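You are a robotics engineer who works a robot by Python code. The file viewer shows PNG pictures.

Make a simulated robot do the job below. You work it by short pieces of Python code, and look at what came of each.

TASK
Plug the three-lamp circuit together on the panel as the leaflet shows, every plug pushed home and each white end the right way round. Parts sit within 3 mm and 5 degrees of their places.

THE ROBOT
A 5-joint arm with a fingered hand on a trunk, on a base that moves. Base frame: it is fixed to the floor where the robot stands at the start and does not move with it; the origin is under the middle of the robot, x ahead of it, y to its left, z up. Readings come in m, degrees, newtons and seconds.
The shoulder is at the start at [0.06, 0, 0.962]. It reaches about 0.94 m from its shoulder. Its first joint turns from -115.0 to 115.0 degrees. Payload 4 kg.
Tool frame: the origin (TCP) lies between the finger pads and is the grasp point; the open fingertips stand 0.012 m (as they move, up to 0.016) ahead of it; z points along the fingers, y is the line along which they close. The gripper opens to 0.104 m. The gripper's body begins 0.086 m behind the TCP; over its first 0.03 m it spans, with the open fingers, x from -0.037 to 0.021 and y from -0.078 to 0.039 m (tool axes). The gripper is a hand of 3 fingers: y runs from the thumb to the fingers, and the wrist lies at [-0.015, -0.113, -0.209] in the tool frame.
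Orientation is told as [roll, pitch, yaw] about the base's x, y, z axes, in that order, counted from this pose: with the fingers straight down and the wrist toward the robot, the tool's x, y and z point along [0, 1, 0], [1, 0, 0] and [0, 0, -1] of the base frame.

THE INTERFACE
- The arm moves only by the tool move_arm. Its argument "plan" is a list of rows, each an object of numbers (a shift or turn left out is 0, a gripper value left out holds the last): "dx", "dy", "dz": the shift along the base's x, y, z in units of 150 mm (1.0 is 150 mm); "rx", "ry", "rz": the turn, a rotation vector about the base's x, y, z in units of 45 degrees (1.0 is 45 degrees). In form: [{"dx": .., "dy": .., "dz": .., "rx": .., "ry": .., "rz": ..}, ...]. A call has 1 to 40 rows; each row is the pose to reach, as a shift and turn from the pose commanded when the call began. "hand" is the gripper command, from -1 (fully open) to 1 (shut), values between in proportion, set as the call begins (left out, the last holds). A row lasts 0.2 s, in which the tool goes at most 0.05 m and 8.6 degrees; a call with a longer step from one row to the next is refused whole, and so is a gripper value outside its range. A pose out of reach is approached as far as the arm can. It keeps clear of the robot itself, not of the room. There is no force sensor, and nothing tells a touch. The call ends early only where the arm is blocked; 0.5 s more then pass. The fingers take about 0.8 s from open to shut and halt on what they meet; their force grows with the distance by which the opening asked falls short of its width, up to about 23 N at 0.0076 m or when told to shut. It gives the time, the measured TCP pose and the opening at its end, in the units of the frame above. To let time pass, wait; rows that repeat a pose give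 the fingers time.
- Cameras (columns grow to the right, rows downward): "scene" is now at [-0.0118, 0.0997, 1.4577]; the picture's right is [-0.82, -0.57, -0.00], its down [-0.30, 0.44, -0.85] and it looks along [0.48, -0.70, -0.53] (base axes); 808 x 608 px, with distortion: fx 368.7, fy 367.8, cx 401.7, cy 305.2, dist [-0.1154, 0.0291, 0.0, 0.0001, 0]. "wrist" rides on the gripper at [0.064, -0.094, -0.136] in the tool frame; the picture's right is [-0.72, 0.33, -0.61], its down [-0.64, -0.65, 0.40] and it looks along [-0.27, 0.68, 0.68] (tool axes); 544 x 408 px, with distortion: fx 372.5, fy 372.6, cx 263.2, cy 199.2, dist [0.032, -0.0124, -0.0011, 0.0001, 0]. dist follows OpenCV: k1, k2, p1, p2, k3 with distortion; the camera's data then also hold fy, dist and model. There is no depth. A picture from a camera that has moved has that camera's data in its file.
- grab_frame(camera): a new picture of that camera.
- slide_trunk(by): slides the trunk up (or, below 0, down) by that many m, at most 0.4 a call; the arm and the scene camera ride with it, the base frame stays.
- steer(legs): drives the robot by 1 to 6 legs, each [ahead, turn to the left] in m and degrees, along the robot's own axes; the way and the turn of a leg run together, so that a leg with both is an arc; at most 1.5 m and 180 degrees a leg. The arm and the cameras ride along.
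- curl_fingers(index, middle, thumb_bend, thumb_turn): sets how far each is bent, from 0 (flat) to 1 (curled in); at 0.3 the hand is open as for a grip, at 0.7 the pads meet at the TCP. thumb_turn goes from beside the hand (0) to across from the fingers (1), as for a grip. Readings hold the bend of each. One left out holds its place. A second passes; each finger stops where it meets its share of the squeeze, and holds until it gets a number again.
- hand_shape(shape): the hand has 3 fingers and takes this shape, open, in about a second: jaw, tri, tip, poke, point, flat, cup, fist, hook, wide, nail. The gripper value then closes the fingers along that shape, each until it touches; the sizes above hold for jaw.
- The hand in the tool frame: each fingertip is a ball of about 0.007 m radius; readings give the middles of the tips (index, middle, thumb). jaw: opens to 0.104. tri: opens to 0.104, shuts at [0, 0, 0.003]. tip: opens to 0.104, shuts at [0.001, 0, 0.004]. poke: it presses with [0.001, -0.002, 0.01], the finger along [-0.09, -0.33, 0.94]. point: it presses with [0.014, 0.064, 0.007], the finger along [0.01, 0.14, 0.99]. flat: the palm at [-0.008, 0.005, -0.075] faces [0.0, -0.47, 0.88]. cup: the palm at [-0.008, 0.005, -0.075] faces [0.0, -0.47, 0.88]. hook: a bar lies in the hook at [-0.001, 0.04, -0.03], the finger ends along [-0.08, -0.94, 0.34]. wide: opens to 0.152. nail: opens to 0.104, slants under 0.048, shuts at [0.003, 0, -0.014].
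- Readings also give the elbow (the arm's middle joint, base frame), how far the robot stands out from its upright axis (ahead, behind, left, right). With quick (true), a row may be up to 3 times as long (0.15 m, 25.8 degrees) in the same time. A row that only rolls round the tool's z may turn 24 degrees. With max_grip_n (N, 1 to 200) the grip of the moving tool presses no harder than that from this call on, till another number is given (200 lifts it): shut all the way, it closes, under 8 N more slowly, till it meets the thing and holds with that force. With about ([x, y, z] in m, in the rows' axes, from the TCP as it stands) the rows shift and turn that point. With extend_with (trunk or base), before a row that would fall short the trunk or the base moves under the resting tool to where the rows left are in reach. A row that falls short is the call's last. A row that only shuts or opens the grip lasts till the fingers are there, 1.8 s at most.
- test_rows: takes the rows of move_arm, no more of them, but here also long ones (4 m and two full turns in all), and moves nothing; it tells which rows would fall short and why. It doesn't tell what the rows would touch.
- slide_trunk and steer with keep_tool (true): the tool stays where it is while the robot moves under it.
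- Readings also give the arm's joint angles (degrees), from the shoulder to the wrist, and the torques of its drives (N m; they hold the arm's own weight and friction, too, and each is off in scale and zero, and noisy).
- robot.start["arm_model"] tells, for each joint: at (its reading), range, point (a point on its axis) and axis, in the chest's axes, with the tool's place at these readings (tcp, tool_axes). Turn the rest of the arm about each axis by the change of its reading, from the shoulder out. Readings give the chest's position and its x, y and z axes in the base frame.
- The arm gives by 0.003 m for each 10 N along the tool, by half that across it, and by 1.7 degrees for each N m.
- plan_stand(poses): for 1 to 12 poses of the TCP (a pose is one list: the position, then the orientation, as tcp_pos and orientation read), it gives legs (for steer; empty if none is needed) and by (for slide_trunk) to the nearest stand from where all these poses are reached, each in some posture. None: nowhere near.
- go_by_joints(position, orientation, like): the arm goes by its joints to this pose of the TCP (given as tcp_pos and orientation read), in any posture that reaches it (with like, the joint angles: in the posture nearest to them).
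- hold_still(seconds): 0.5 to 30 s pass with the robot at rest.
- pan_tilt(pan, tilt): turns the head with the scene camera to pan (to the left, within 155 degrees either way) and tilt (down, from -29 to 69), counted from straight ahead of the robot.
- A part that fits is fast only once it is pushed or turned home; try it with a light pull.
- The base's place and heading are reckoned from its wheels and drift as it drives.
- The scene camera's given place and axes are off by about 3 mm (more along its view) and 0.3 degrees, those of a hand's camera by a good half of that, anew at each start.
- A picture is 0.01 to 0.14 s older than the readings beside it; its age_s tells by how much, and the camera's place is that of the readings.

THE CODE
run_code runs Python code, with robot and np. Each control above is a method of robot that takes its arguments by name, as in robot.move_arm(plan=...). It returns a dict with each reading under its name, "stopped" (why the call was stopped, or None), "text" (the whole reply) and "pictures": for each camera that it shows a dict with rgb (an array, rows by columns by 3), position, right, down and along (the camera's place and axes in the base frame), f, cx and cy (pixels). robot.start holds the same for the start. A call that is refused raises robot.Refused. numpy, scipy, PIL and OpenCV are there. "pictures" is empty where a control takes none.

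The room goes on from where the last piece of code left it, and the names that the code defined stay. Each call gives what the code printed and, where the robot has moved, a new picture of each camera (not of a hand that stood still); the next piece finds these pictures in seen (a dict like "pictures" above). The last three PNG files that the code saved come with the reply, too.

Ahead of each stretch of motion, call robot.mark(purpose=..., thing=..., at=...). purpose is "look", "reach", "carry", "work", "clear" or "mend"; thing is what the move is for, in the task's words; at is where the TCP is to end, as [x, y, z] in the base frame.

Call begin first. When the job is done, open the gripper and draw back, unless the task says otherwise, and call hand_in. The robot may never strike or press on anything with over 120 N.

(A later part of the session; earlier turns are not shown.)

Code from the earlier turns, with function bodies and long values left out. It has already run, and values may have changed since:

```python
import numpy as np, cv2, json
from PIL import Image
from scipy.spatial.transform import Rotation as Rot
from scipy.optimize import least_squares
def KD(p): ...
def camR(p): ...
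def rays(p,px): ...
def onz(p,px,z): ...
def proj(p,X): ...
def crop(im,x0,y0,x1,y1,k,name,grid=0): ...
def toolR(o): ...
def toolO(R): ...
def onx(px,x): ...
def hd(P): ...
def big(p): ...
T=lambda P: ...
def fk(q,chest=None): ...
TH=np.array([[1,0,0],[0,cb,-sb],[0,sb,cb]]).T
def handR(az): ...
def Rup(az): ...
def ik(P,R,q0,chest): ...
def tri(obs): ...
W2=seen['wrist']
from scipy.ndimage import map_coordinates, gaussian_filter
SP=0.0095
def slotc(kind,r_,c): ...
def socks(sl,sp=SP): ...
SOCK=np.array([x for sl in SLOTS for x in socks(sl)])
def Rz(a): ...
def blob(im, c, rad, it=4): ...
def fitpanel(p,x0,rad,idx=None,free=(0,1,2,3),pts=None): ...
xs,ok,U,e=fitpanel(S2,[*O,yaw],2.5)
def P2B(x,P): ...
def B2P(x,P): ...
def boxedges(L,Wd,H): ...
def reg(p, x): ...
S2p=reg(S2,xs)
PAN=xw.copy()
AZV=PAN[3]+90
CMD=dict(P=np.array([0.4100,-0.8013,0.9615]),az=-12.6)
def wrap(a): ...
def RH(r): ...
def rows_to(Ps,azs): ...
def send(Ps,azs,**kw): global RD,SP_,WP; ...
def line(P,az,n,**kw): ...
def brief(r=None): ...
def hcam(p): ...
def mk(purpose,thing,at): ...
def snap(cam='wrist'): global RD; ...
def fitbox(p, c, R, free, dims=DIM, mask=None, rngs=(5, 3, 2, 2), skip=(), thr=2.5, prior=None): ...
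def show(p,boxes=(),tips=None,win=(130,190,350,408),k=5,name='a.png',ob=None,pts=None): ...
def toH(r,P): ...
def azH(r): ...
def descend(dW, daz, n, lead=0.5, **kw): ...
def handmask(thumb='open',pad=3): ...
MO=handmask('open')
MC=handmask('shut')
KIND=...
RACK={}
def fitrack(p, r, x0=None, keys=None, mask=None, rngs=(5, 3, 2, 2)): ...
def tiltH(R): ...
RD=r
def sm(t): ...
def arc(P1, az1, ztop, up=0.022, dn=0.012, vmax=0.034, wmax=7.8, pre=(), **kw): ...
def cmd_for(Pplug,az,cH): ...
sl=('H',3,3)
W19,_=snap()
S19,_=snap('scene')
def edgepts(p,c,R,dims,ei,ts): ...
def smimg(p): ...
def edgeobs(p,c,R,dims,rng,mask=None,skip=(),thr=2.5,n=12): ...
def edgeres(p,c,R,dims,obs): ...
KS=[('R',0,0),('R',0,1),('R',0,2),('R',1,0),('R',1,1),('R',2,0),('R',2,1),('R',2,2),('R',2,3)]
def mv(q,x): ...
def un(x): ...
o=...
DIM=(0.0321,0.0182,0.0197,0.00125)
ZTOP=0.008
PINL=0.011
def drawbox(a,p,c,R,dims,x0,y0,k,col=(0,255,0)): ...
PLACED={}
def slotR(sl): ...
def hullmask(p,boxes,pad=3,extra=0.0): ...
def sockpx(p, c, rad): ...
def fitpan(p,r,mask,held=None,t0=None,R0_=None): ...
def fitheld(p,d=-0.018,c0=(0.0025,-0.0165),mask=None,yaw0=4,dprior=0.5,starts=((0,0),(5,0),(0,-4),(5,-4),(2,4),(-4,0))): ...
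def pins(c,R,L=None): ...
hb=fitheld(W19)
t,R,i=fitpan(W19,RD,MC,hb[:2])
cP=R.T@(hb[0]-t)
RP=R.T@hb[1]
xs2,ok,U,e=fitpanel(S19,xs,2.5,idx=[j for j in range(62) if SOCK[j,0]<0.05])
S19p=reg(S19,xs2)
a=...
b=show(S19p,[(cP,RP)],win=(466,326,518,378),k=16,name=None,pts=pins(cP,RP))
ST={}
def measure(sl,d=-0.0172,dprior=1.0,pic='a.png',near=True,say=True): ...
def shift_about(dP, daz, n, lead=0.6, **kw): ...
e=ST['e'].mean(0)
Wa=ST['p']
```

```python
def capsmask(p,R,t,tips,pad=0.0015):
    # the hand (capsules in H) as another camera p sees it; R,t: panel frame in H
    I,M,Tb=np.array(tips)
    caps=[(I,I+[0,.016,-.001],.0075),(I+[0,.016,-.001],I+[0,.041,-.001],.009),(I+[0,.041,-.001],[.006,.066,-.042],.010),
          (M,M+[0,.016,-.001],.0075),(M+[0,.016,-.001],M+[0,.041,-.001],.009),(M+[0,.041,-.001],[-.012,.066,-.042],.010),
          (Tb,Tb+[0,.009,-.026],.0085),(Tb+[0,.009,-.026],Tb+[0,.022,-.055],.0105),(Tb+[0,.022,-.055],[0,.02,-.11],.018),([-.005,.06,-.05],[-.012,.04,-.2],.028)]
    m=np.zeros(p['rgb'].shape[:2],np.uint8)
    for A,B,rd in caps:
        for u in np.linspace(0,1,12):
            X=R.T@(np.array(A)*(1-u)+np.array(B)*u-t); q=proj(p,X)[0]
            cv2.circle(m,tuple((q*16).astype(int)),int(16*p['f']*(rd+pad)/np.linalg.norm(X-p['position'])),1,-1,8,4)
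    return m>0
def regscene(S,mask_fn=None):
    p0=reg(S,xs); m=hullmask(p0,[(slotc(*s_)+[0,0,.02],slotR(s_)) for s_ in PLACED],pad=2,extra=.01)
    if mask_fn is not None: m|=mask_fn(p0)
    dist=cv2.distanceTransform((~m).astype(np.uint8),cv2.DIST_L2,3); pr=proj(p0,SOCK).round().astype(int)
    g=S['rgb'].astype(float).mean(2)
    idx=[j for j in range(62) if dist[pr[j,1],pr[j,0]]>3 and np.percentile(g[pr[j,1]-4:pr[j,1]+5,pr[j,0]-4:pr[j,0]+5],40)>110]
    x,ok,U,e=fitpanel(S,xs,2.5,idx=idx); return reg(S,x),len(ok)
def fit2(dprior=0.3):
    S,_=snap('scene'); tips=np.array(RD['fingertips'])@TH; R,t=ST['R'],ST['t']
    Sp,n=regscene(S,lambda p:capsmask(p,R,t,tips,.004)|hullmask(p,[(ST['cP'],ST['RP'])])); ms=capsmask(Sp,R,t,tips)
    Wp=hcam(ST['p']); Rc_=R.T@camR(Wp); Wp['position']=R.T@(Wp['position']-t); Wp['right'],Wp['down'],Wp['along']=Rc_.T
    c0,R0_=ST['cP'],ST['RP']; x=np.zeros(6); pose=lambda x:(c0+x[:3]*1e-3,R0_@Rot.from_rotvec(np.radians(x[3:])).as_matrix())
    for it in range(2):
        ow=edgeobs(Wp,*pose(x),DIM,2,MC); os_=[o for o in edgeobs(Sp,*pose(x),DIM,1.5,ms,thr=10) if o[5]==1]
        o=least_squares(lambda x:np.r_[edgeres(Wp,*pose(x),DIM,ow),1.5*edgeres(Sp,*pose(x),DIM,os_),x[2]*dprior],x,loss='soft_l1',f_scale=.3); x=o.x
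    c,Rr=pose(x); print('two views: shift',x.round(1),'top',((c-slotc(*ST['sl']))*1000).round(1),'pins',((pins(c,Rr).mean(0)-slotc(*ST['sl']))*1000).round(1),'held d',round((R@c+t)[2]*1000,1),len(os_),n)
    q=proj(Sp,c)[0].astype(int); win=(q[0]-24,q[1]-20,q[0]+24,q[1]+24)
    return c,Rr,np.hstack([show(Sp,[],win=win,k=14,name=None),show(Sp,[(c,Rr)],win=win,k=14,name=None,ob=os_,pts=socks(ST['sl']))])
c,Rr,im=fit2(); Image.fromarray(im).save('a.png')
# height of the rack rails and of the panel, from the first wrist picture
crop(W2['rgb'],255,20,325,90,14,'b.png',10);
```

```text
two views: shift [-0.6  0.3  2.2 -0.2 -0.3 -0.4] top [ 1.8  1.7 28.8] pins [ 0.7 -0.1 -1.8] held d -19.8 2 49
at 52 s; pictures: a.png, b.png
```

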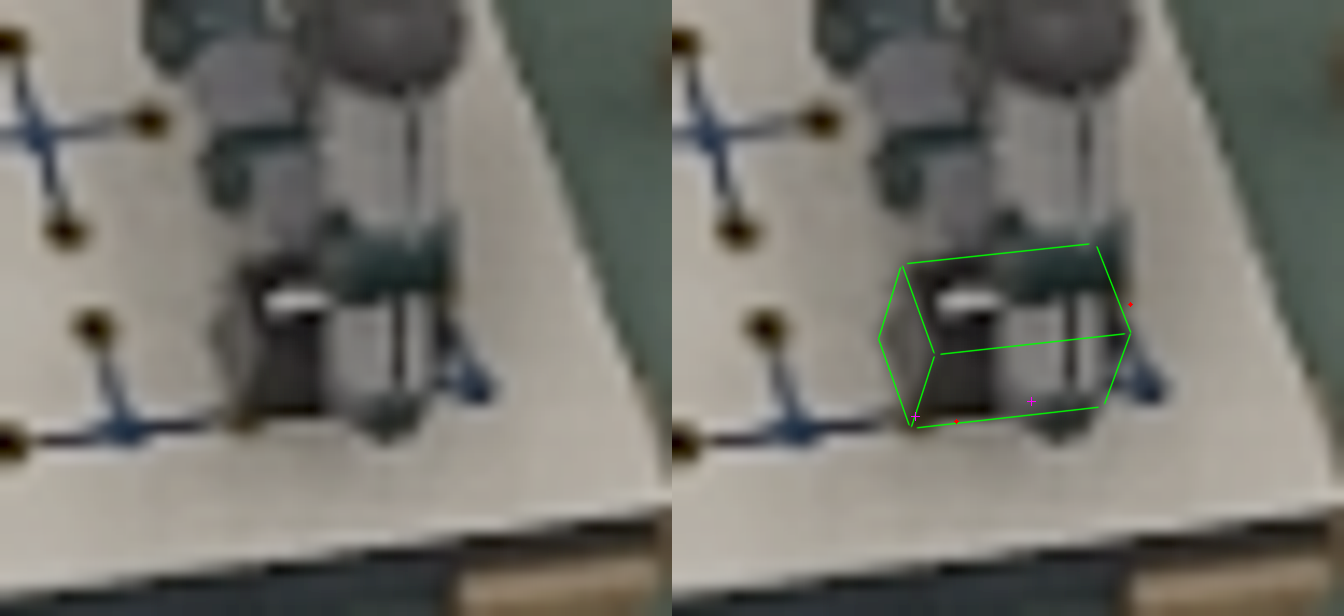

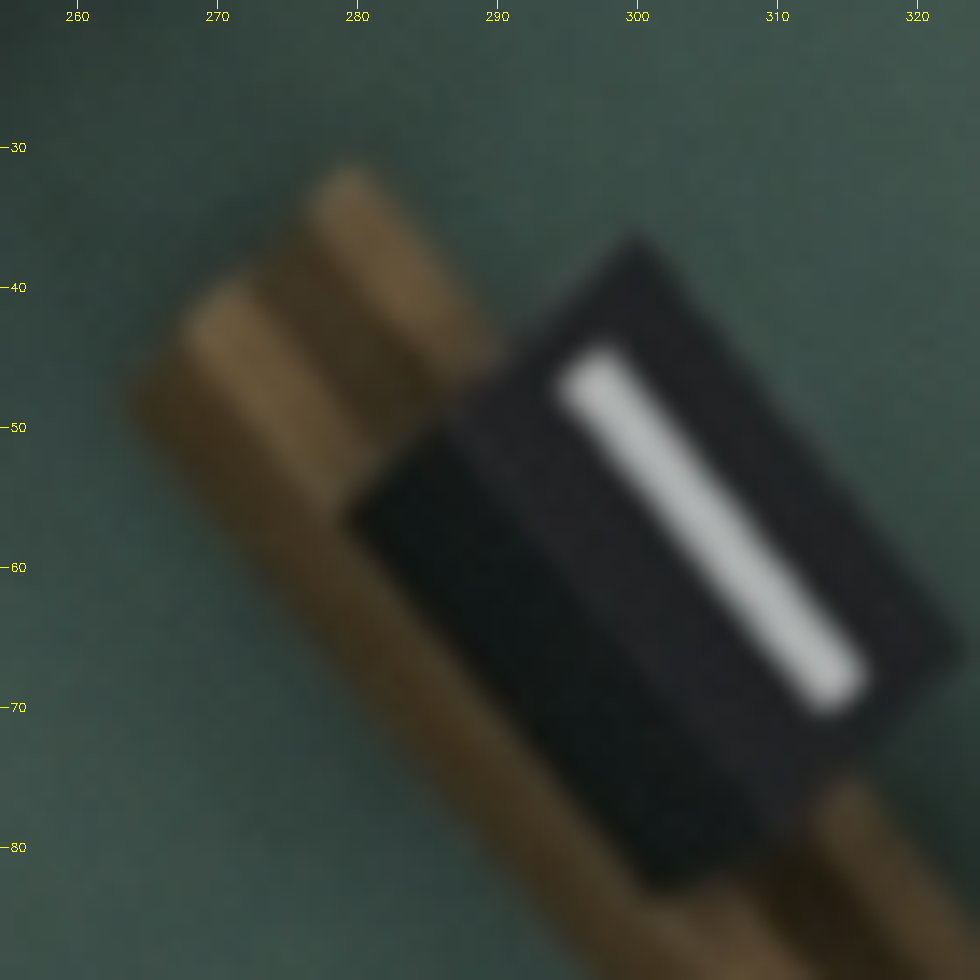

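```python
Wa=ST['p']
r=shift_about([-0.0014,-0.0008,-0.004],-0.6,3,lead=0.4); brief()
measure(sl,pic=None,d=-0.018)
Image.fromarray(np.hstack([show(hcam(Wa),[],win=(150,230,310,380),k=5,name=None),show(hcam(ST['p']),[],win=(150,230,310,380),k=5,name=None)])).save('a.png')
```

```text
t 53.0 err mm [-3.7 -0.1  3.3] ori [0.0, 37.2, -20.4] q [20.8, 26.2, 0.0, 119.1, 0.0, 34.9, -12.9] bend [0.78, 0.77, 0.5, 0.99]
  tips [[5.1, -0.8, -12.6], [-9.8, 0.3, -11.3], [1.7, -35.4, -20.9]]
held [  1.8 -16.8 -19.8] lean [ 3.  -3.7  4.2] n 75 0.08 | panel 17 0.07 [ 0.2  0.4  0.5 -0.   0.   0.1]
top [ 3.1  1.2 25.2] pins [[1.1, -0.4, -4.8], [1.0, -0.3, -6.1]] yaw 0.5 tcpP [ 91.5 -67.7   5.3] tq [  0.17 -11.78  -4.52   0.07]
at 53 s; pictures: scene, wrist, a.png
```

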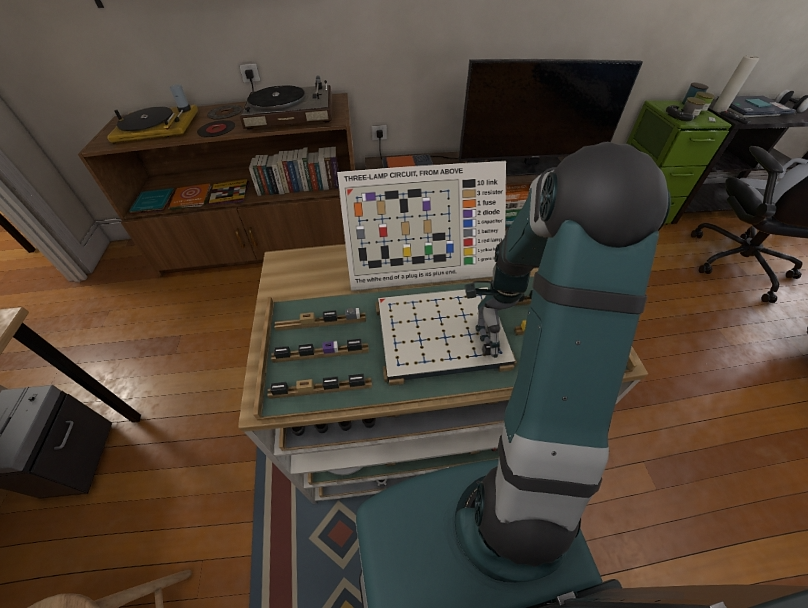

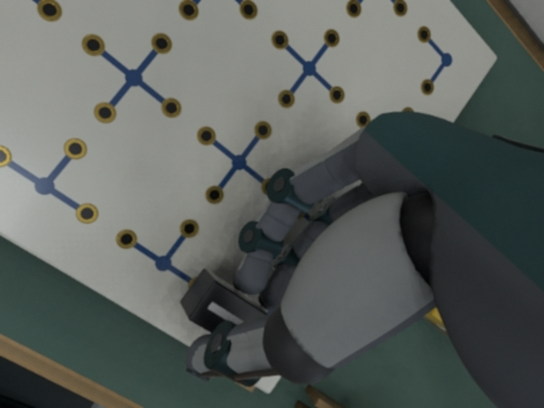

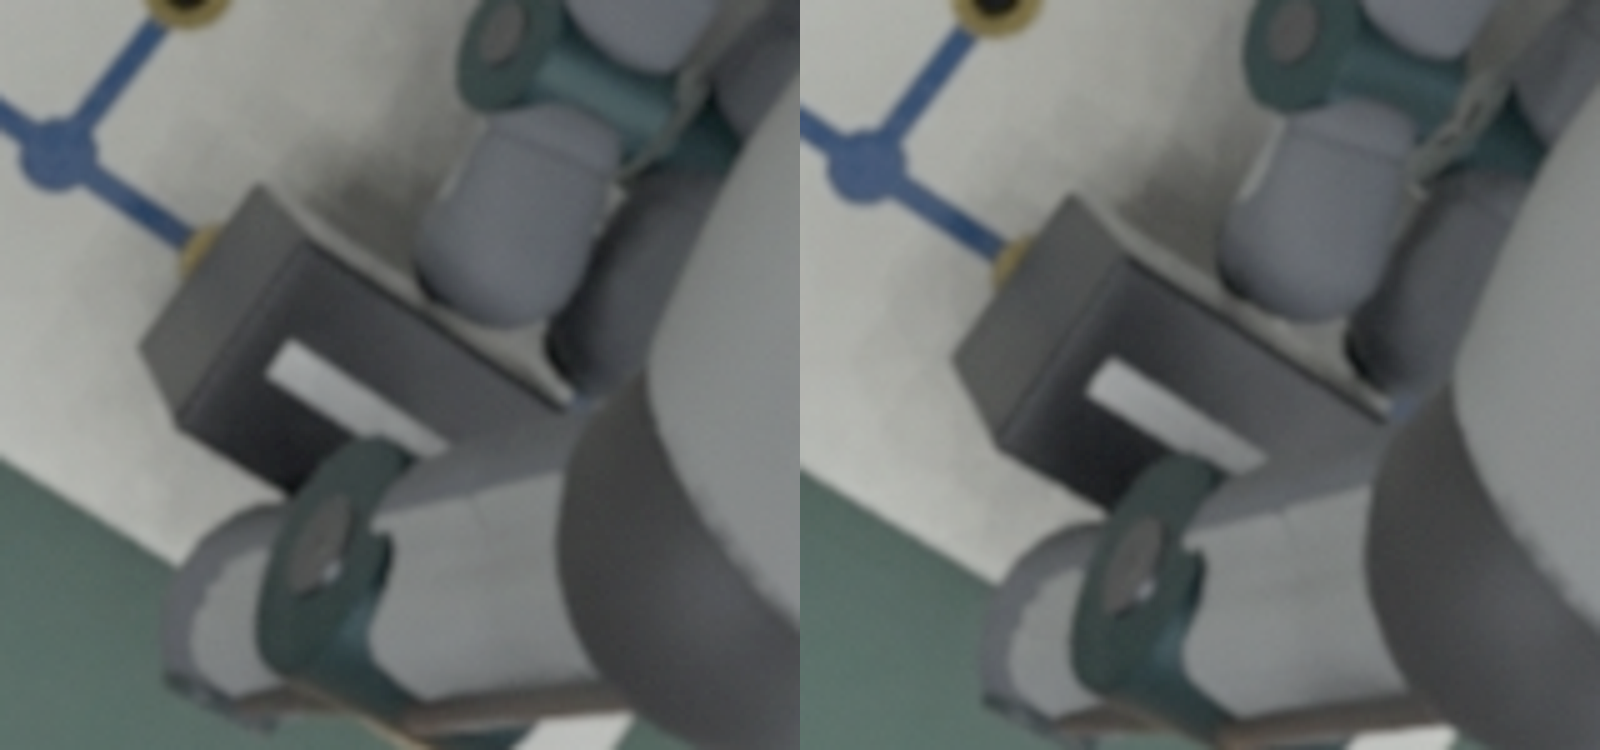

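```python
def inpanel(p,t,R):
    q=hcam(p); Rc_=R.T@camR(q); q['position']=R.T@(q['position']-t); q['right'],q['down'],q['along']=Rc_.T; return q
def prof(p,c,R,axis,ss,others,z=0.0):
    X=np.zeros((len(ss),len(others),3)); X[...,axis]=np.array(ss)[:,None]; X[...,1-axis]=np.array(others)[None]; X[...,2]=z
    q=proj(p,X.reshape(-1,3)@R.T+c); g=p['rgb'].astype(float).mean(2)
    return map_coordinates(g,q.T[::-1],order=3).reshape(len(ss),-1).mean(1)
def stripe_y(p,c,R,xr):
    ss=np.arange(-6,6.01,.1)*1e-3; g=prof(p,c,R,1,ss,np.linspace(*xr,8)); w=np.clip(g-(g.max()+np.percentile(g,25))/2,0,None); return (w@ss)/w.sum()
def stripe_end(p,c,R,y=0,sg=-1):
    ss=sg*np.arange(7,14.5,.1)*1e-3; g=prof(p,c,R,0,ss,np.array([-.0006,0,.0006])+y); h=(g[:10].mean()+g[-12:].mean())/2; i=np.argmax(g<h); return ss[i-1]+(ss[i]-ss[i-1])*(g[i-1]-h)/(g[i-1]-g[i])
dm,vs,ps=un(np.r_[32.1,18.2,19.5,1.25,7.92,o.x[5:]]) if len(o.x)>20 else (None,None,None)
for v in vs:
    for j in (0,1,6):
        if (proj(v,ps[j][0])[0]>15).all(): print(KS[j],round(stripe_y(v,*ps[j],(-.009,0))*1000,2),round(stripe_end(v,*ps[j])*1000,2))
S,_=snap('scene'); tips=np.array(RD['fingertips'])@TH
Sp,n=regscene(S,lambda p:capsmask(p,ST['R'],ST['t'],tips,.004)|hullmask(p,[(ST['cP'],ST['RP'])]))
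print('rack links in scene',[round(stripe_y(Sp,RACK[k],np.eye(3),(-.008,.008))*1000,2) for k in RACK if KIND[k[0]][k[1]][k[2]]=='link' and k[0]=='L'],[round(stripe_y(S2p,RACK[k],np.eye(3),(-.008,.008))*1000,2) for k in (('R',0,0),('R',0,1))])
Wp=inpanel(ST['p'],ST['t'],ST['R'])
for z in (0.025,0.027,0.029,0.031):
    c=slotc(*sl)+[0.002,0.001,z]
    y=stripe_y(Wp,c,np.eye(3),(-.009,-.005)); print(z,'wrist y',round(y*1000+1,2),'end',round(stripe_end(Wp,c,np.eye(3),y)*1000+2,2),'scene y',round(stripe_y(Sp,c,np.eye(3),(-.009,-.006))*1000+1,2))
```

```text
('R', 0, 1) 0.27 -11.95
('R', 2, 1) -0.32 -12.06
('R', 2, 1) -0.25 -11.99
('R', 0, 0) 0.13 -12.23
('R', 0, 1) 0.18 -12.13
('R', 2, 1) -0.23 -12.26
rack links in scene [np.float64(-0.05), np.float64(0.14), np.float64(-0.19), np.float64(0.1), np.float64(0.03), np.float64(0.24), np.float64(-0.03)] [np.float64(0.25), np.float64(-0.15)]
0.025 wrist y 0.57 end -7.89 scene y 3.7
0.027 wrist y 0.99 end -8.58 scene y 2.44
0.029 wrist y 1.41 end -9.29 scene y 1.16
0.031 wrist y 1.83 end -10.01 scene y -0.12
at 53 s; pictures: none, as the robot has not moved
```

```python
def linkpose(sl,d=-0.019,pic='a.png',scene=True):
    measure(sl,d=d,pic=None,say=False); R,t=ST['R'],ST['t']; Wp=inpanel(ST['p'],t,R); tips=np.array(RD['fingertips'])@TH
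    c0,R0_=ST['cP'],ST['RP']; x=np.zeros(6); pose=lambda x:(c0+x[:3]*1e-3,R0_@Rot.from_rotvec(np.radians(x[3:])).as_matrix())
    if scene:
        S,_=snap('scene'); Sp,n=regscene(S,lambda p:capsmask(p,R,t,tips,.004)|hullmask(p,[(c0,R0_)]))
    for it in range(3):
        c,Rr=pose(x); ow=[o for o in edgeobs(Wp,c,Rr,DIM,2,MC) if o[5]==1]
        y=stripe_y(Wp,c,Rr,(-.010,-.005)); xe=stripe_end(Wp,c,Rr,y); uw=proj(Wp,c+Rr@[xe,y,0])[0]
        if scene:
            ys=stripe_y(Sp,c,Rr,(-.010,-.007)); us=proj(Sp,c+Rr@[-.0085,ys,0])[0]; nn=proj(Sp,c+Rr@[-.0085,ys+.001,0])[0]-us; nn/=np.linalg.norm(nn)
        def f(x):
            c,Rr=pose(x); e=[edgeres(Wp,c,Rr,DIM,ow),4*(proj(Wp,c+Rr@[-.0121,0,0])[0]-uw)]
            e.append([6*(proj(Sp,c+Rr@[-.0085,0,0])[0]-us)@nn] if scene else [3*((R@c+t)[2]-d)*1000])
            return np.concatenate(e)
        o=least_squares(f,x,loss='soft_l1',f_scale=.4); x=o.x
    c,Rr=pose(x); pn=pins(c,Rr,.010); sk=np.array(socks(sl)); sk=sk if (pn[1]-pn[0])@(sk[1]-sk[0])>0 else sk[::-1]
    ST.update(cP=c,RP=Rr,e=pn-sk,top=c-slotc(*sl),hb=(R@c+t,R@Rr,ST['hb'][2]))
    print('held',((R@c+t)*1000).round(1),'lean',tiltH(R@Rr),'top',(ST['top']*1000).round(1),'pins',(ST['e']*1000).round(1).tolist(),'tcpP',(ST['tcpP']*1000).round(1),'tq',np.array(RD['joint torques'])[[0,1,3,5]])
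    ST['img']=show(hcam(ST['p']),[ST['hb'][:2]],win=(150,230,310,380),k=4,name=pic,ob=ow)
linkpose(sl,d=-0.023,pic=None)
r=shift_about([-0.003,-0.001,0.002],0,2,lead=1); brief()
linkpose(sl,d=-0.021)
```

```text
held [  2.1 -16.7 -22.3] lean [ 2.5 -5.2  3.7] top [ 2.8  1.4 27.7] pins [[0.1, 0.1, -1.0], [-0.0, 0.2, -2.7]] tcpP [ 91.5 -67.7   5.3] tq [  0.17 -11.78  -4.52   0.07]
t 53.8 err mm [-2.7 -0.5  2. ] ori [0.1, 37.1, -20.5] q [20.4, 25.7, 0.0, 119.7, 0.0, 34.7, -12.5] bend [0.78, 0.77, 0.51, 0.99]
  tips [[5.1, -0.6, -12.3], [-9.8, 0.3, -11.3], [1.7, -35.4, -20.9]]
held [  2.1 -16.9 -21.1] lean [-0.5  0.4  4.2] top [-0.6 -0.1 27.2] pins [[-0.3, 0.0, -2.6], [-0.3, 0.2, -2.4]] tcpP [ 88.2 -68.9   6. ] tq [  0.06 -13.5   -4.54   0.56]
at 54 s; pictures: scene, wrist, a.png
```

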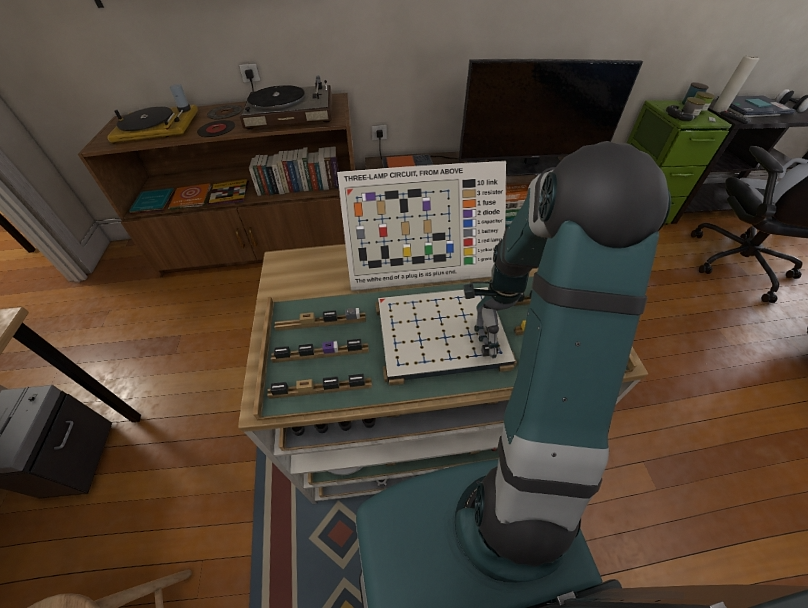

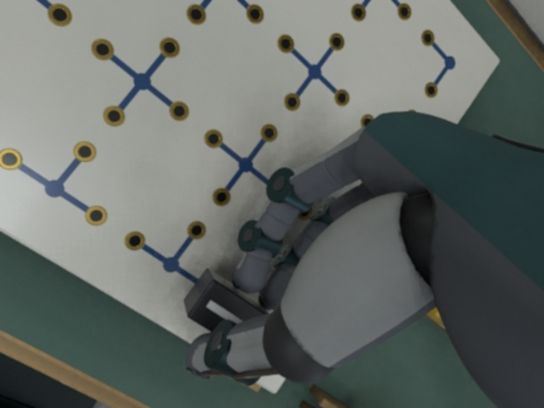

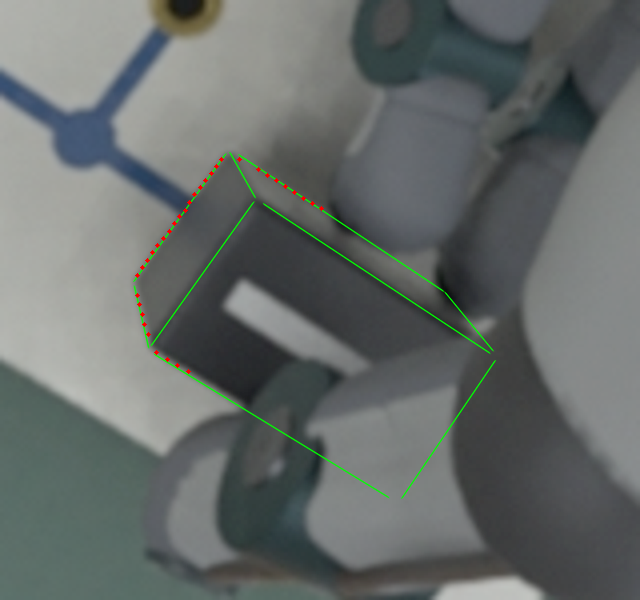

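```python
r=shift_about([0.0,0.0,-0.004],0,3,lead=1,max_grip_n=14); brief()
linkpose(sl,d=-0.021)
```

```text
t 54.6 err mm [-3.4  0.9  2.1] ori [0.0, 37.1, -20.3] q [20.3, 26.1, 0.0, 119.5, 0.0, 34.4, -12.5] bend [0.79, 0.77, 0.5, 0.98]
  tips [[3.9, -2.8, -14.0], [-10.0, 0.4, -11.8], [4.0, -36.0, -21.5]]
held [  2.  -19.6 -22.9] lean [-2.7  1.   3.1] top [-0.9 -1.7 26.9] pins [[-0.2, -0.2, -3.0], [-0.2, -0.4, -2.6]] tcpP [ 87.9 -67.7   4. ] tq [  1.01 -10.78  -3.3    0.31]
at 55 s; pictures: scene, wrist, a.png
```

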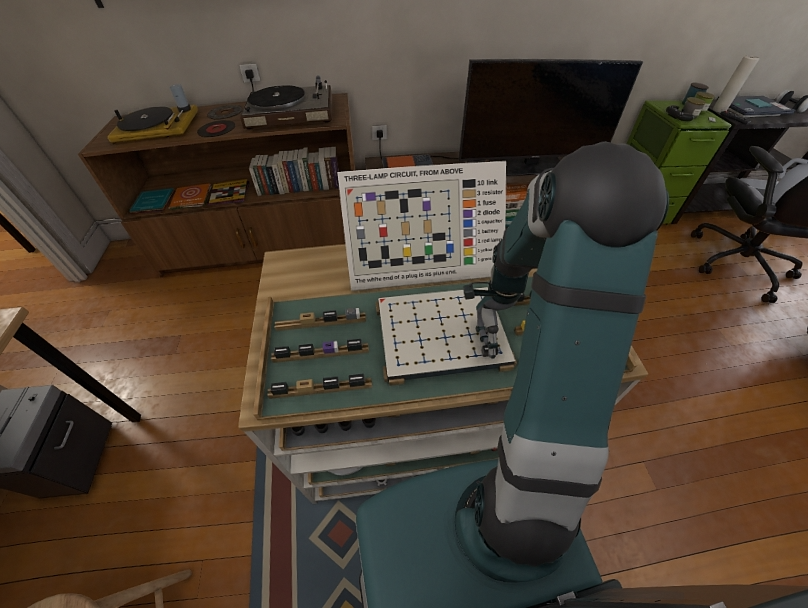

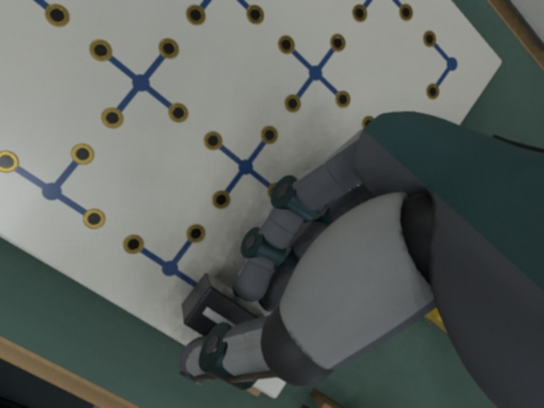

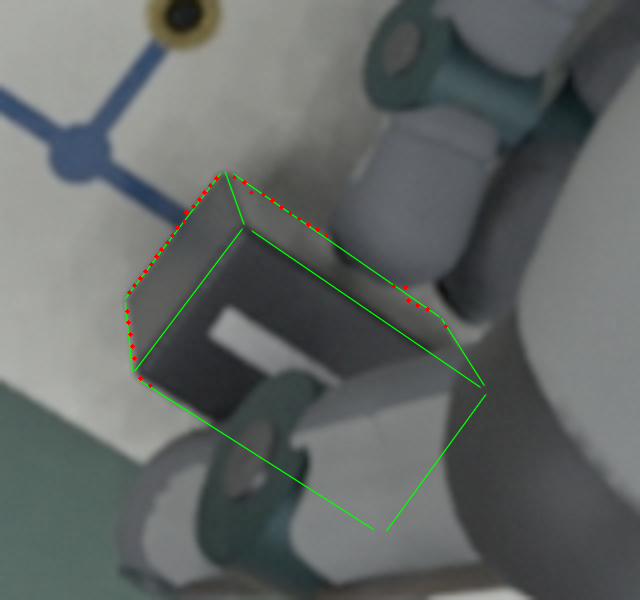

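```python
r=shift_about([0.0006,0.0012,-0.004],0,3,lead=0.6); brief()
linkpose(sl,d=-0.022)
```

```text
t 55.5 err mm [-2.8  1.   5. ] ori [-0.1, 36.6, -20.6] q [20.3, 26.4, 0.0, 119.5, 0.0, 33.7, -12.5] bend [0.78, 0.78, 0.53, 0.98]
  tips [[4.7, -1.2, -12.2], [-10.6, 0.1, -15.3], [2.9, -35.3, -22.3]]
held [  2.5 -17.3 -24.2] lean [2.1 1.3 4.8] top [-0.8  1.2 26.3] pins [[-0.1, 0.0, -3.6], [-0.1, 0.4, -3.1]] tcpP [ 88.3 -67.1   2.2] tq [ 0.16 -8.79 -2.82 -0.49]
at 55 s; pictures: scene, wrist, a.png
```

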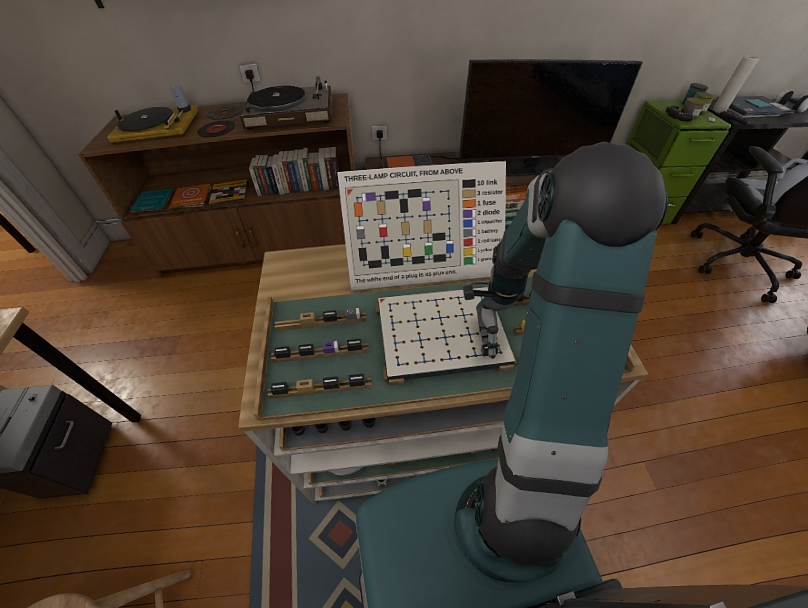

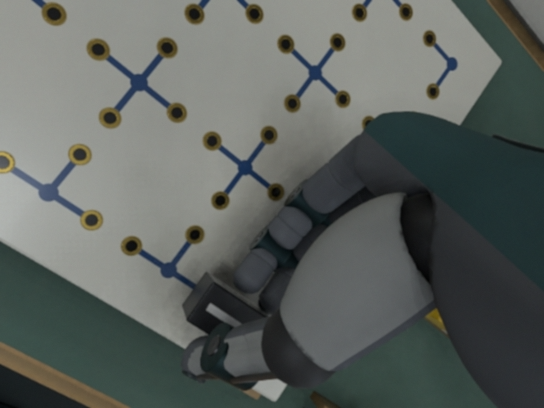

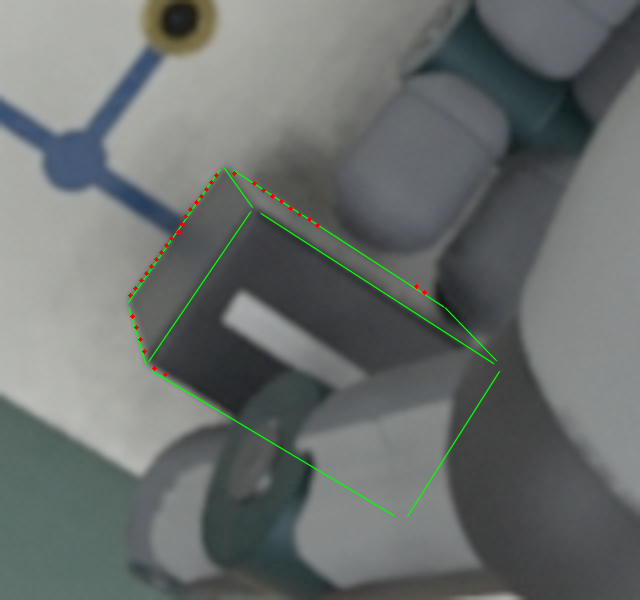

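```python
r=shift_about([0.0,-0.0005,0.005],0,2,lead=1)
mk('clear','link in the bottom row, right',CMD['P']+[0,0,0.035])
r=robot.curl_fingers(thumb_bend=0.40,thumb_turn=0.97); RD=r; brief()
Wa,_=snap()
r=descend(RH(RD)@np.array([0,0.002,-0.040]),0,3,lead=0.4,max_grip_n=200); brief()
PLACED[sl]='link'
p,_=snap(); t,R,i=fitpan(p,RD,MO); print(i['n'],i['rms'],'tcpP',R.T@(-t)*1000)
Wp=inpanel(p,t,R)
b=fitbox(Wp,slotc(*sl)+[0,0,0.0265],np.eye(3),range(6),dims=DIM,mask=MO,rngs=(4,2.5,2),prior=np.array([.01,.01,.3,.01,.01,.01])); print((b[0]-slotc(*sl))*1000,b[2]['x'][3:])
Image.fromarray(np.hstack([show(hcam(Wa),[],win=(150,230,310,380),k=4,name=None),show(Wp,[b[:2]],win=(150,200,310,350),k=4,name=None)])).save('a.png')
```

```text
t 57.3 err mm [-3.3  2.6  1.5] ori [0.0, 37.0, -20.4] q [20.4, 26.1, 0.0, 119.5, 0.0, 34.4, -12.5] bend [0.78, 0.78, 0.39, 0.96]
  tips [[4.3, -1.6, -13.7], [-9.2, 0.6, -13.4], [5.3, -45.1, -29.4]]
t 58.4 err mm [-3.3  1.6  1.2] ori [0.0, 37.0, -20.5] q [20.3, 21.3, 0.0, 118.4, 0.0, 40.4, -12.5] bend [0.78, 0.78, 0.44, 0.99]
  tips [[4.3, -1.6, -13.7], [-10.1, -0.0, -11.8], [3.8, -39.8, -26.0]]
24 0.1 tcpP [ 88.4544 -65.9153  44.0565]
[-1.2651 -0.3469 27.3491] [ 1.9066 -2.4941  0.3533]
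at 58 s; pictures: scene, wrist, a.png
```

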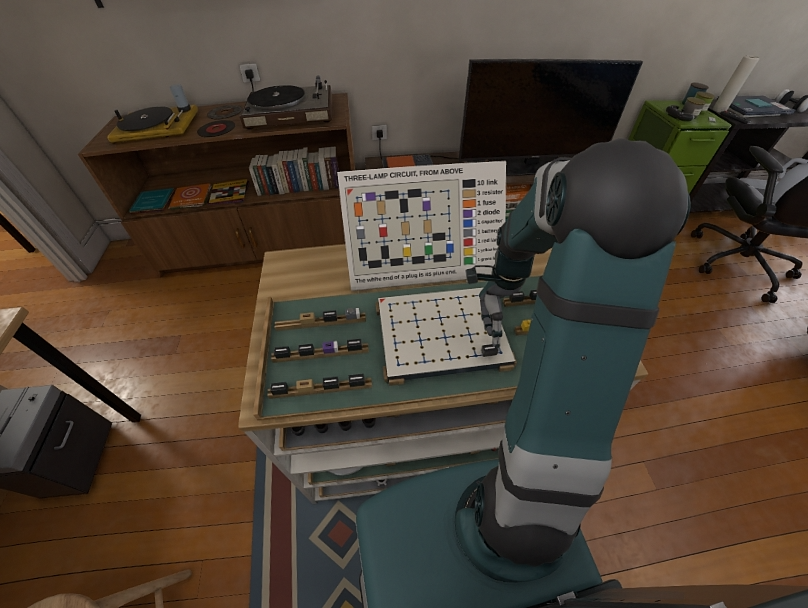

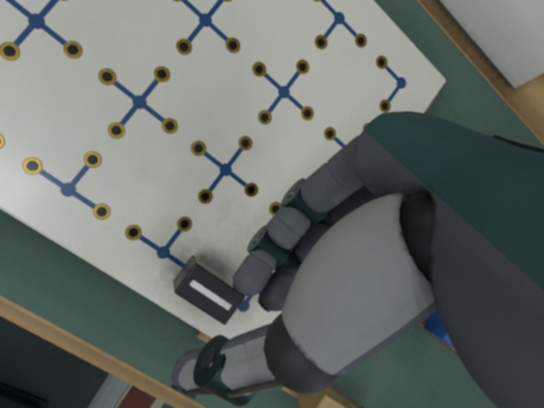

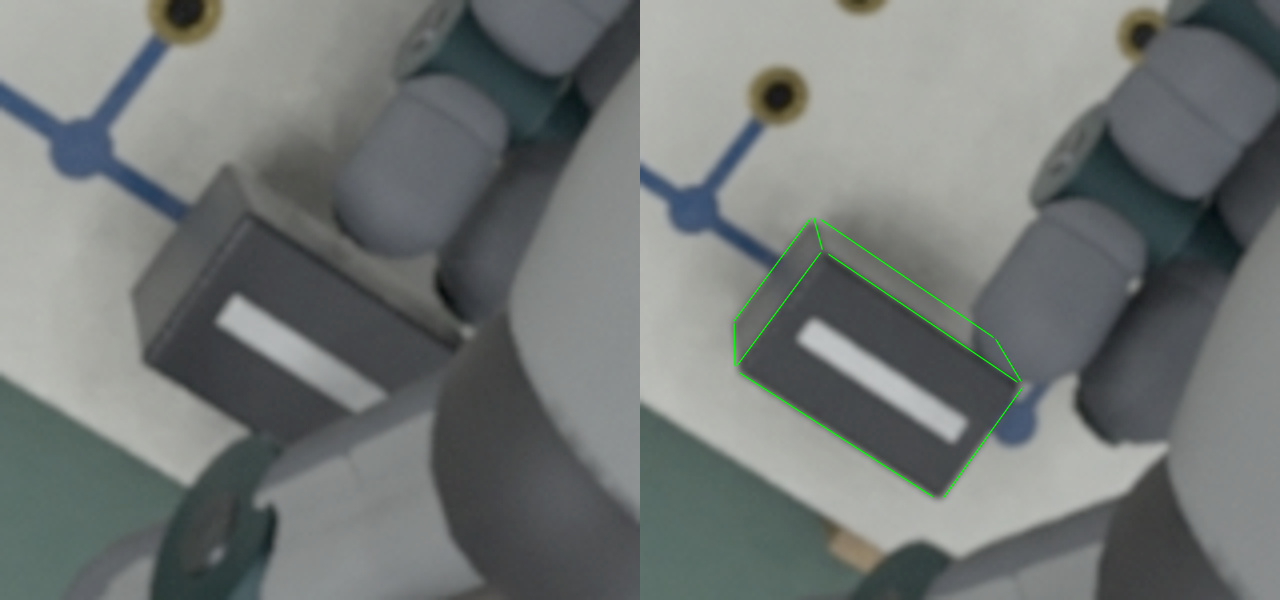

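```python
def tcp_for(sl,az,cH,z):
    # TCP in the panel frame that puts the slot's middle at cH (x,h) of the hand, at height z
    v=Rz(-PAN[3])@handR(az)@np.r_[cH,0]; return np.r_[(slotc(*sl)-v)[:2],z]
tcpP=R.T@(-t)
mk('work','press the link home',P2B(PAN,tcp_for(sl,AZV,[-0.0035,0.003],0.034)))
goal=tcp_for(sl,AZV,[-0.0035,0.003],0.045)
r=line(CMD['P']+Rz(PAN[3])@(goal-tcpP),AZV,4,hand=1); brief(); print(r['shape'],r['grip_width'])
p,_=snap(); t,R,i=fitpan(p,RD,MO); print(i['n'],i['rms'],'tcpP',R.T@(-t)*1000,goal*1000)
show(hcam(p),[(R@b[0]+t,R@b[1])],np.array(RD['fingertips'])@TH,win=(170,170,340,340),k=5);
```

```text
t 59.6 err mm [-4.1 -0.2  0.7] ori [0.0, 36.9, -17.0] q [20.1, 18.2, 0.0, 123.2, 0.0, 38.5, -15.8] bend [0.7, 0.71, 0.64, 1.0]
  tips [[5.7, -0.7, 4.2], [-10.5, -0.4, 5.0], [-0.4, -15.4, -8.0]]
jaw 0.0026
25 0.06 tcpP [ 82.8031 -88.7758  43.946 ] [ 82.  -88.5  45. ]
at 60 s; pictures: scene, wrist, a.png
```

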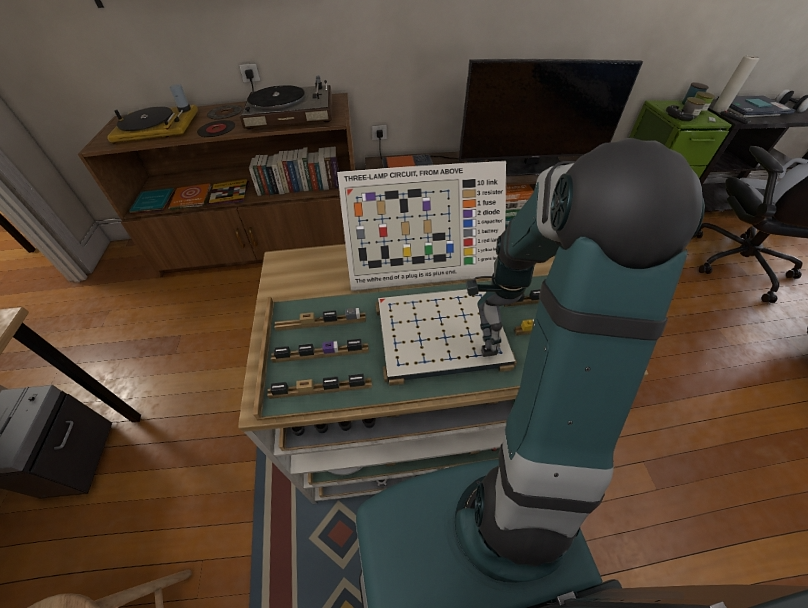

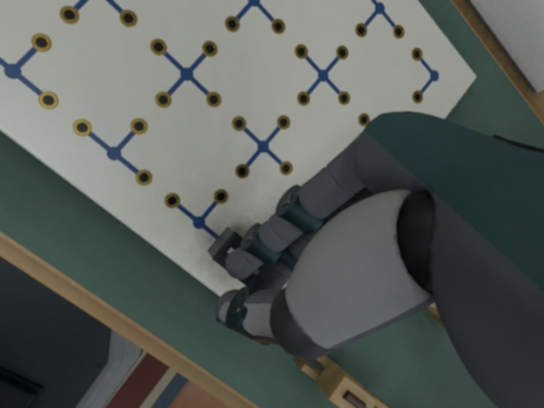

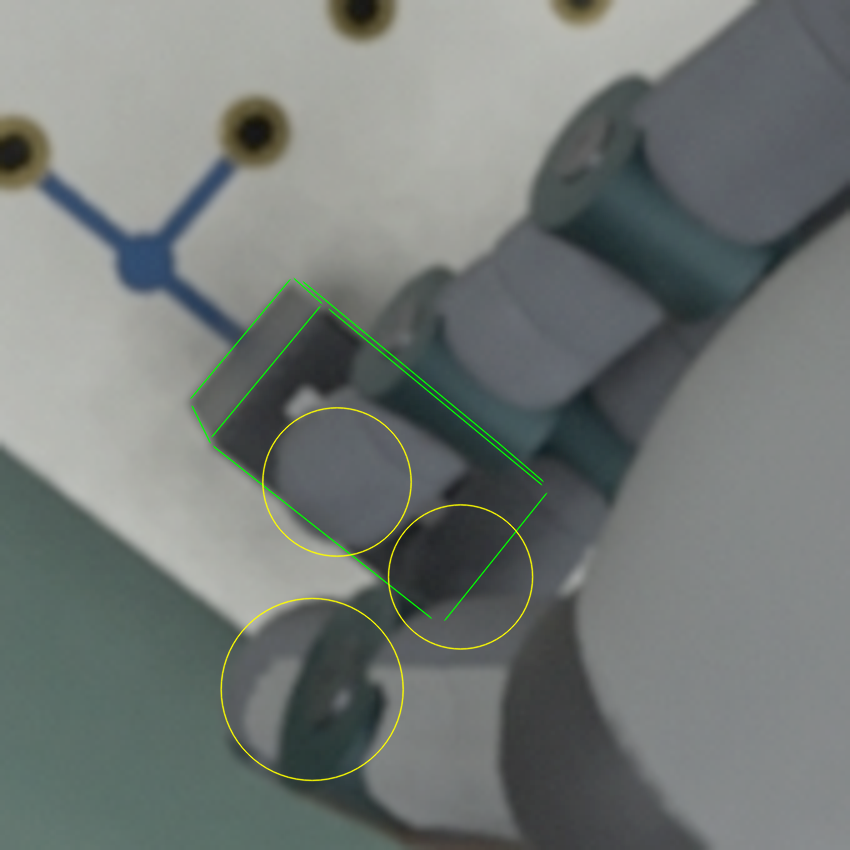

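```python
MP=handmask('shut'); _m=np.zeros((408,544),np.uint8); cv2.fillPoly(_m,[np.array([(278,190),(250,220),(236,240),(222,256),(222,275),(212,300),(215,330),(270,360),(330,300)])],1); MP=MP|(_m>0)
def seat(sl,mask=None,pic='a.png',z0=0.022,win=None,say=True):
    # height of a plug from the bottom edge of its end face against the panel
    mask=MP if mask is None else mask
    p,_=snap(); t,R,i=fitpan(p,RD,mask); Wp=inpanel(p,t,R); best=None
    for z in (0.0197,0.023,0.027):
        b=fitbox(Wp,slotc(*sl)+[0,0,z],slotR(sl),(2,),dims=DIM,mask=mask,rngs=(1.5,1.5))
        sc=sum(min(o[4],12)*o[5]*np.exp(-(e/o[5]/.6)**2) for o,e in zip(b[2]['ob'],b[2]['e']))
        if best is None or sc>best[0]: best=(sc,b)
    b=best[1]; tips=np.array(RD['fingertips'])@TH; tcpP=R.T@(-t)
    ST.update(p=p,t=t,R=R,tcpP=tcpP,Wp=Wp)
    if say: print('top z',round(b[0][2]*1000,1),'n',b[2]['n'],b[2]['med'],'tcpP',(tcpP*1000).round(1),'tips over slot',(((tips[:2]-t)@R-slotc(*sl))*1000).round(1).tolist(),'tq',np.array(RD['joint torques'])[[0,1,3,5]])
    q=proj(Wp,b[0])[0].astype(int); win=win or (q[0]-70,q[1]-70,q[0]+60,q[1]+60)
    ST['img']=show(Wp,[b[:2]],win=win,k=4,name=pic,ob=b[2]['ob']); return b
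r=descend(RH(RD)@np.array([0,0.0015,0.015]),0,4,lead=0.4); brief()
b=seat(sl)
```

```text
t 60.9 err mm [-0.4  0.1  5.7] ori [-0.2, 36.7, -17.0] q [19.8, 20.2, 0.0, 122.7, 0.0, 36.8, -15.6] bend [0.72, 0.73, 0.71, 1.0]
  tips [[5.3, -2.4, 1.1], [-10.8, -1.6, -0.4], [-1.5, -5.5, -2.0]]
top z 23.0 n 23 0.22 tcpP [ 82.5 -84.1  32.5] tips over slot [[-8.3, -1.1, 31.5], [7.8, -0.2, 33.0]] tq [ 0.92 -7.26 -1.67  0.37]
at 61 s; pictures: scene, wrist, a.png
```

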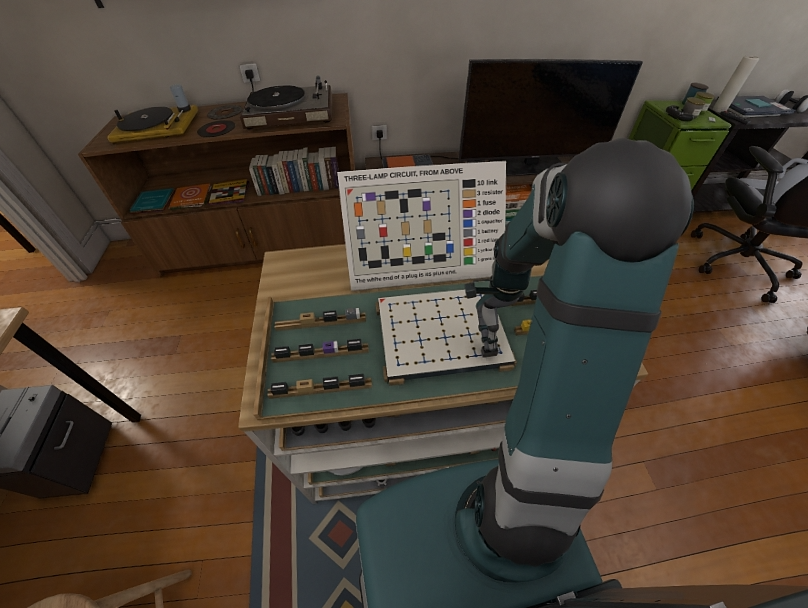

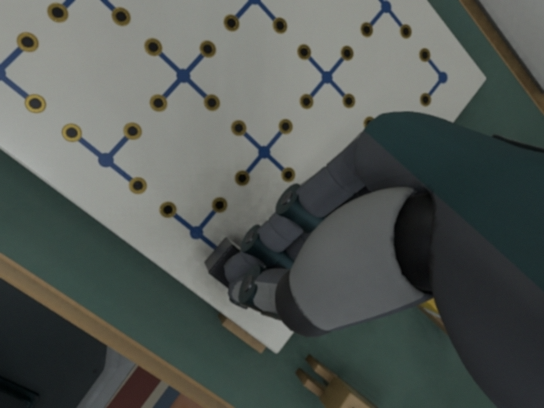

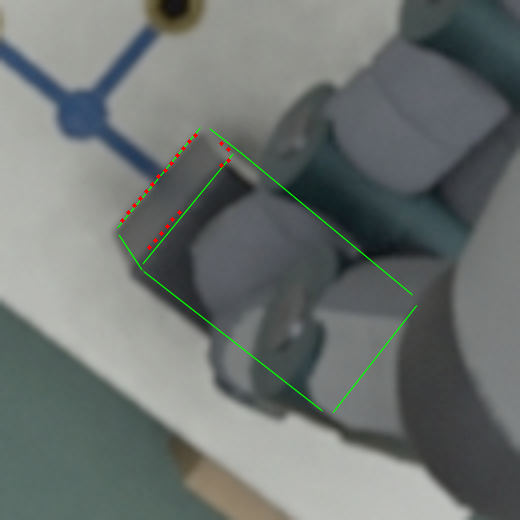

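```python
r=descend(RH(RD)@np.array([0,0.0005,0.007]),0,3,lead=0.6); brief()
b=seat(sl)
```

```text
t 61.7 err mm [-0.6 -0.2  6.6] ori [-0.1, 36.5, -16.9] q [19.8, 21.0, 0.0, 122.6, 0.0, 35.9, -15.5] bend [0.72, 0.73, 0.71, 1.0]
  tips [[5.2, -3.0, -0.0], [-10.8, -1.6, -0.4], [-2.5, -7.9, -1.5]]
top z 18.9 n 32 0.27 tcpP [ 82.7 -82.8  27.2] tips over slot [[-8.0, -0.3, 27.1], [8.0, 1.1, 27.6]] tq [ 0.49 -5.27 -0.7   0.44]
at 62 s; pictures: scene, wrist, a.png
```

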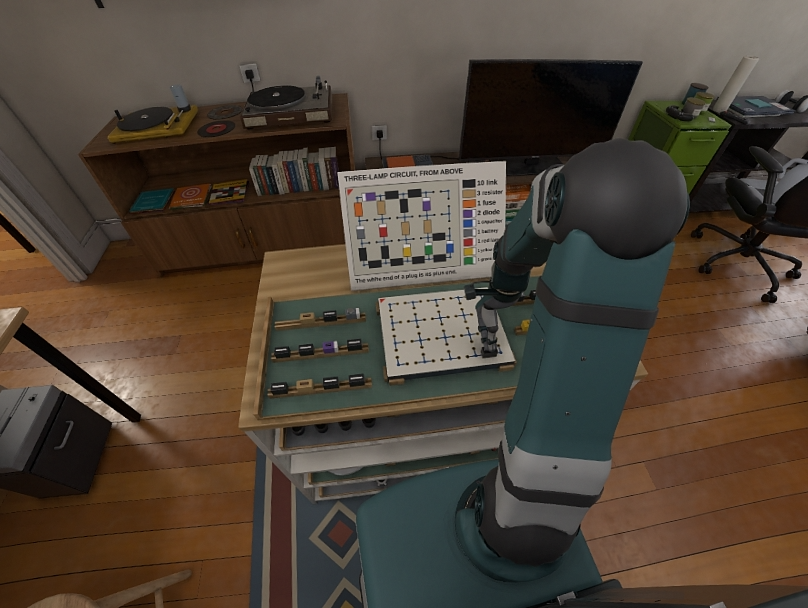

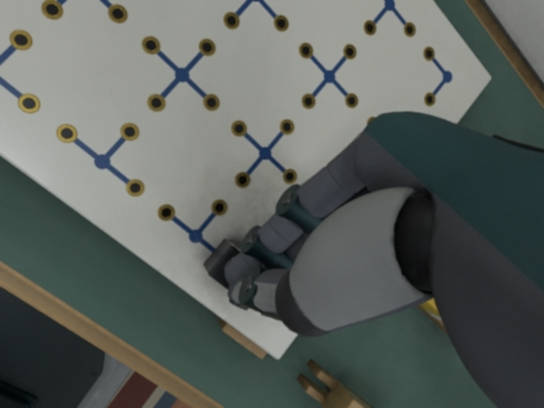

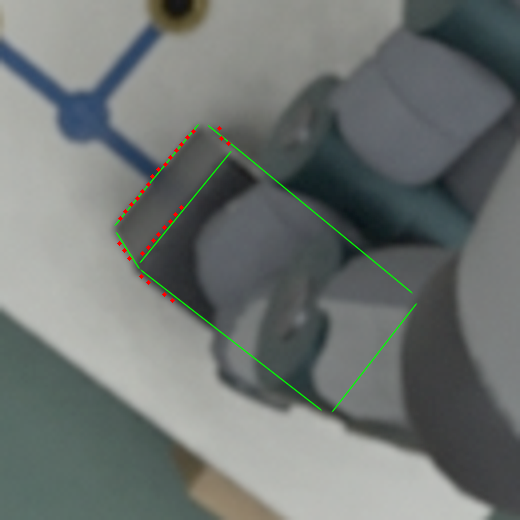

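```python
r=descend(RH(RD)@np.array([0,0.0,0.004]),0,2,lead=1); brief()
b=seat(sl)
```

```text
t 62.3 err mm [ 0.3 -0.6  9.9] ori [-0.1, 36.5, -16.9] q [19.8, 21.3, 0.0, 122.4, 0.0, 35.7, -15.5] bend [0.73, 0.73, 0.7, 1.0]
  tips [[4.6, -2.8, -0.3], [-9.6, -2.4, -0.0], [-2.5, -7.9, -1.5]]
top z 19.0 n 31 0.13 tcpP [ 82.5 -81.7  26.1] tips over slot [[-7.6, 1.1, 26.3], [6.6, 1.5, 26.1]] tq [ 0.16 -2.67  2.05  0.6 ]
at 62 s; pictures: scene, wrist, a.png
```

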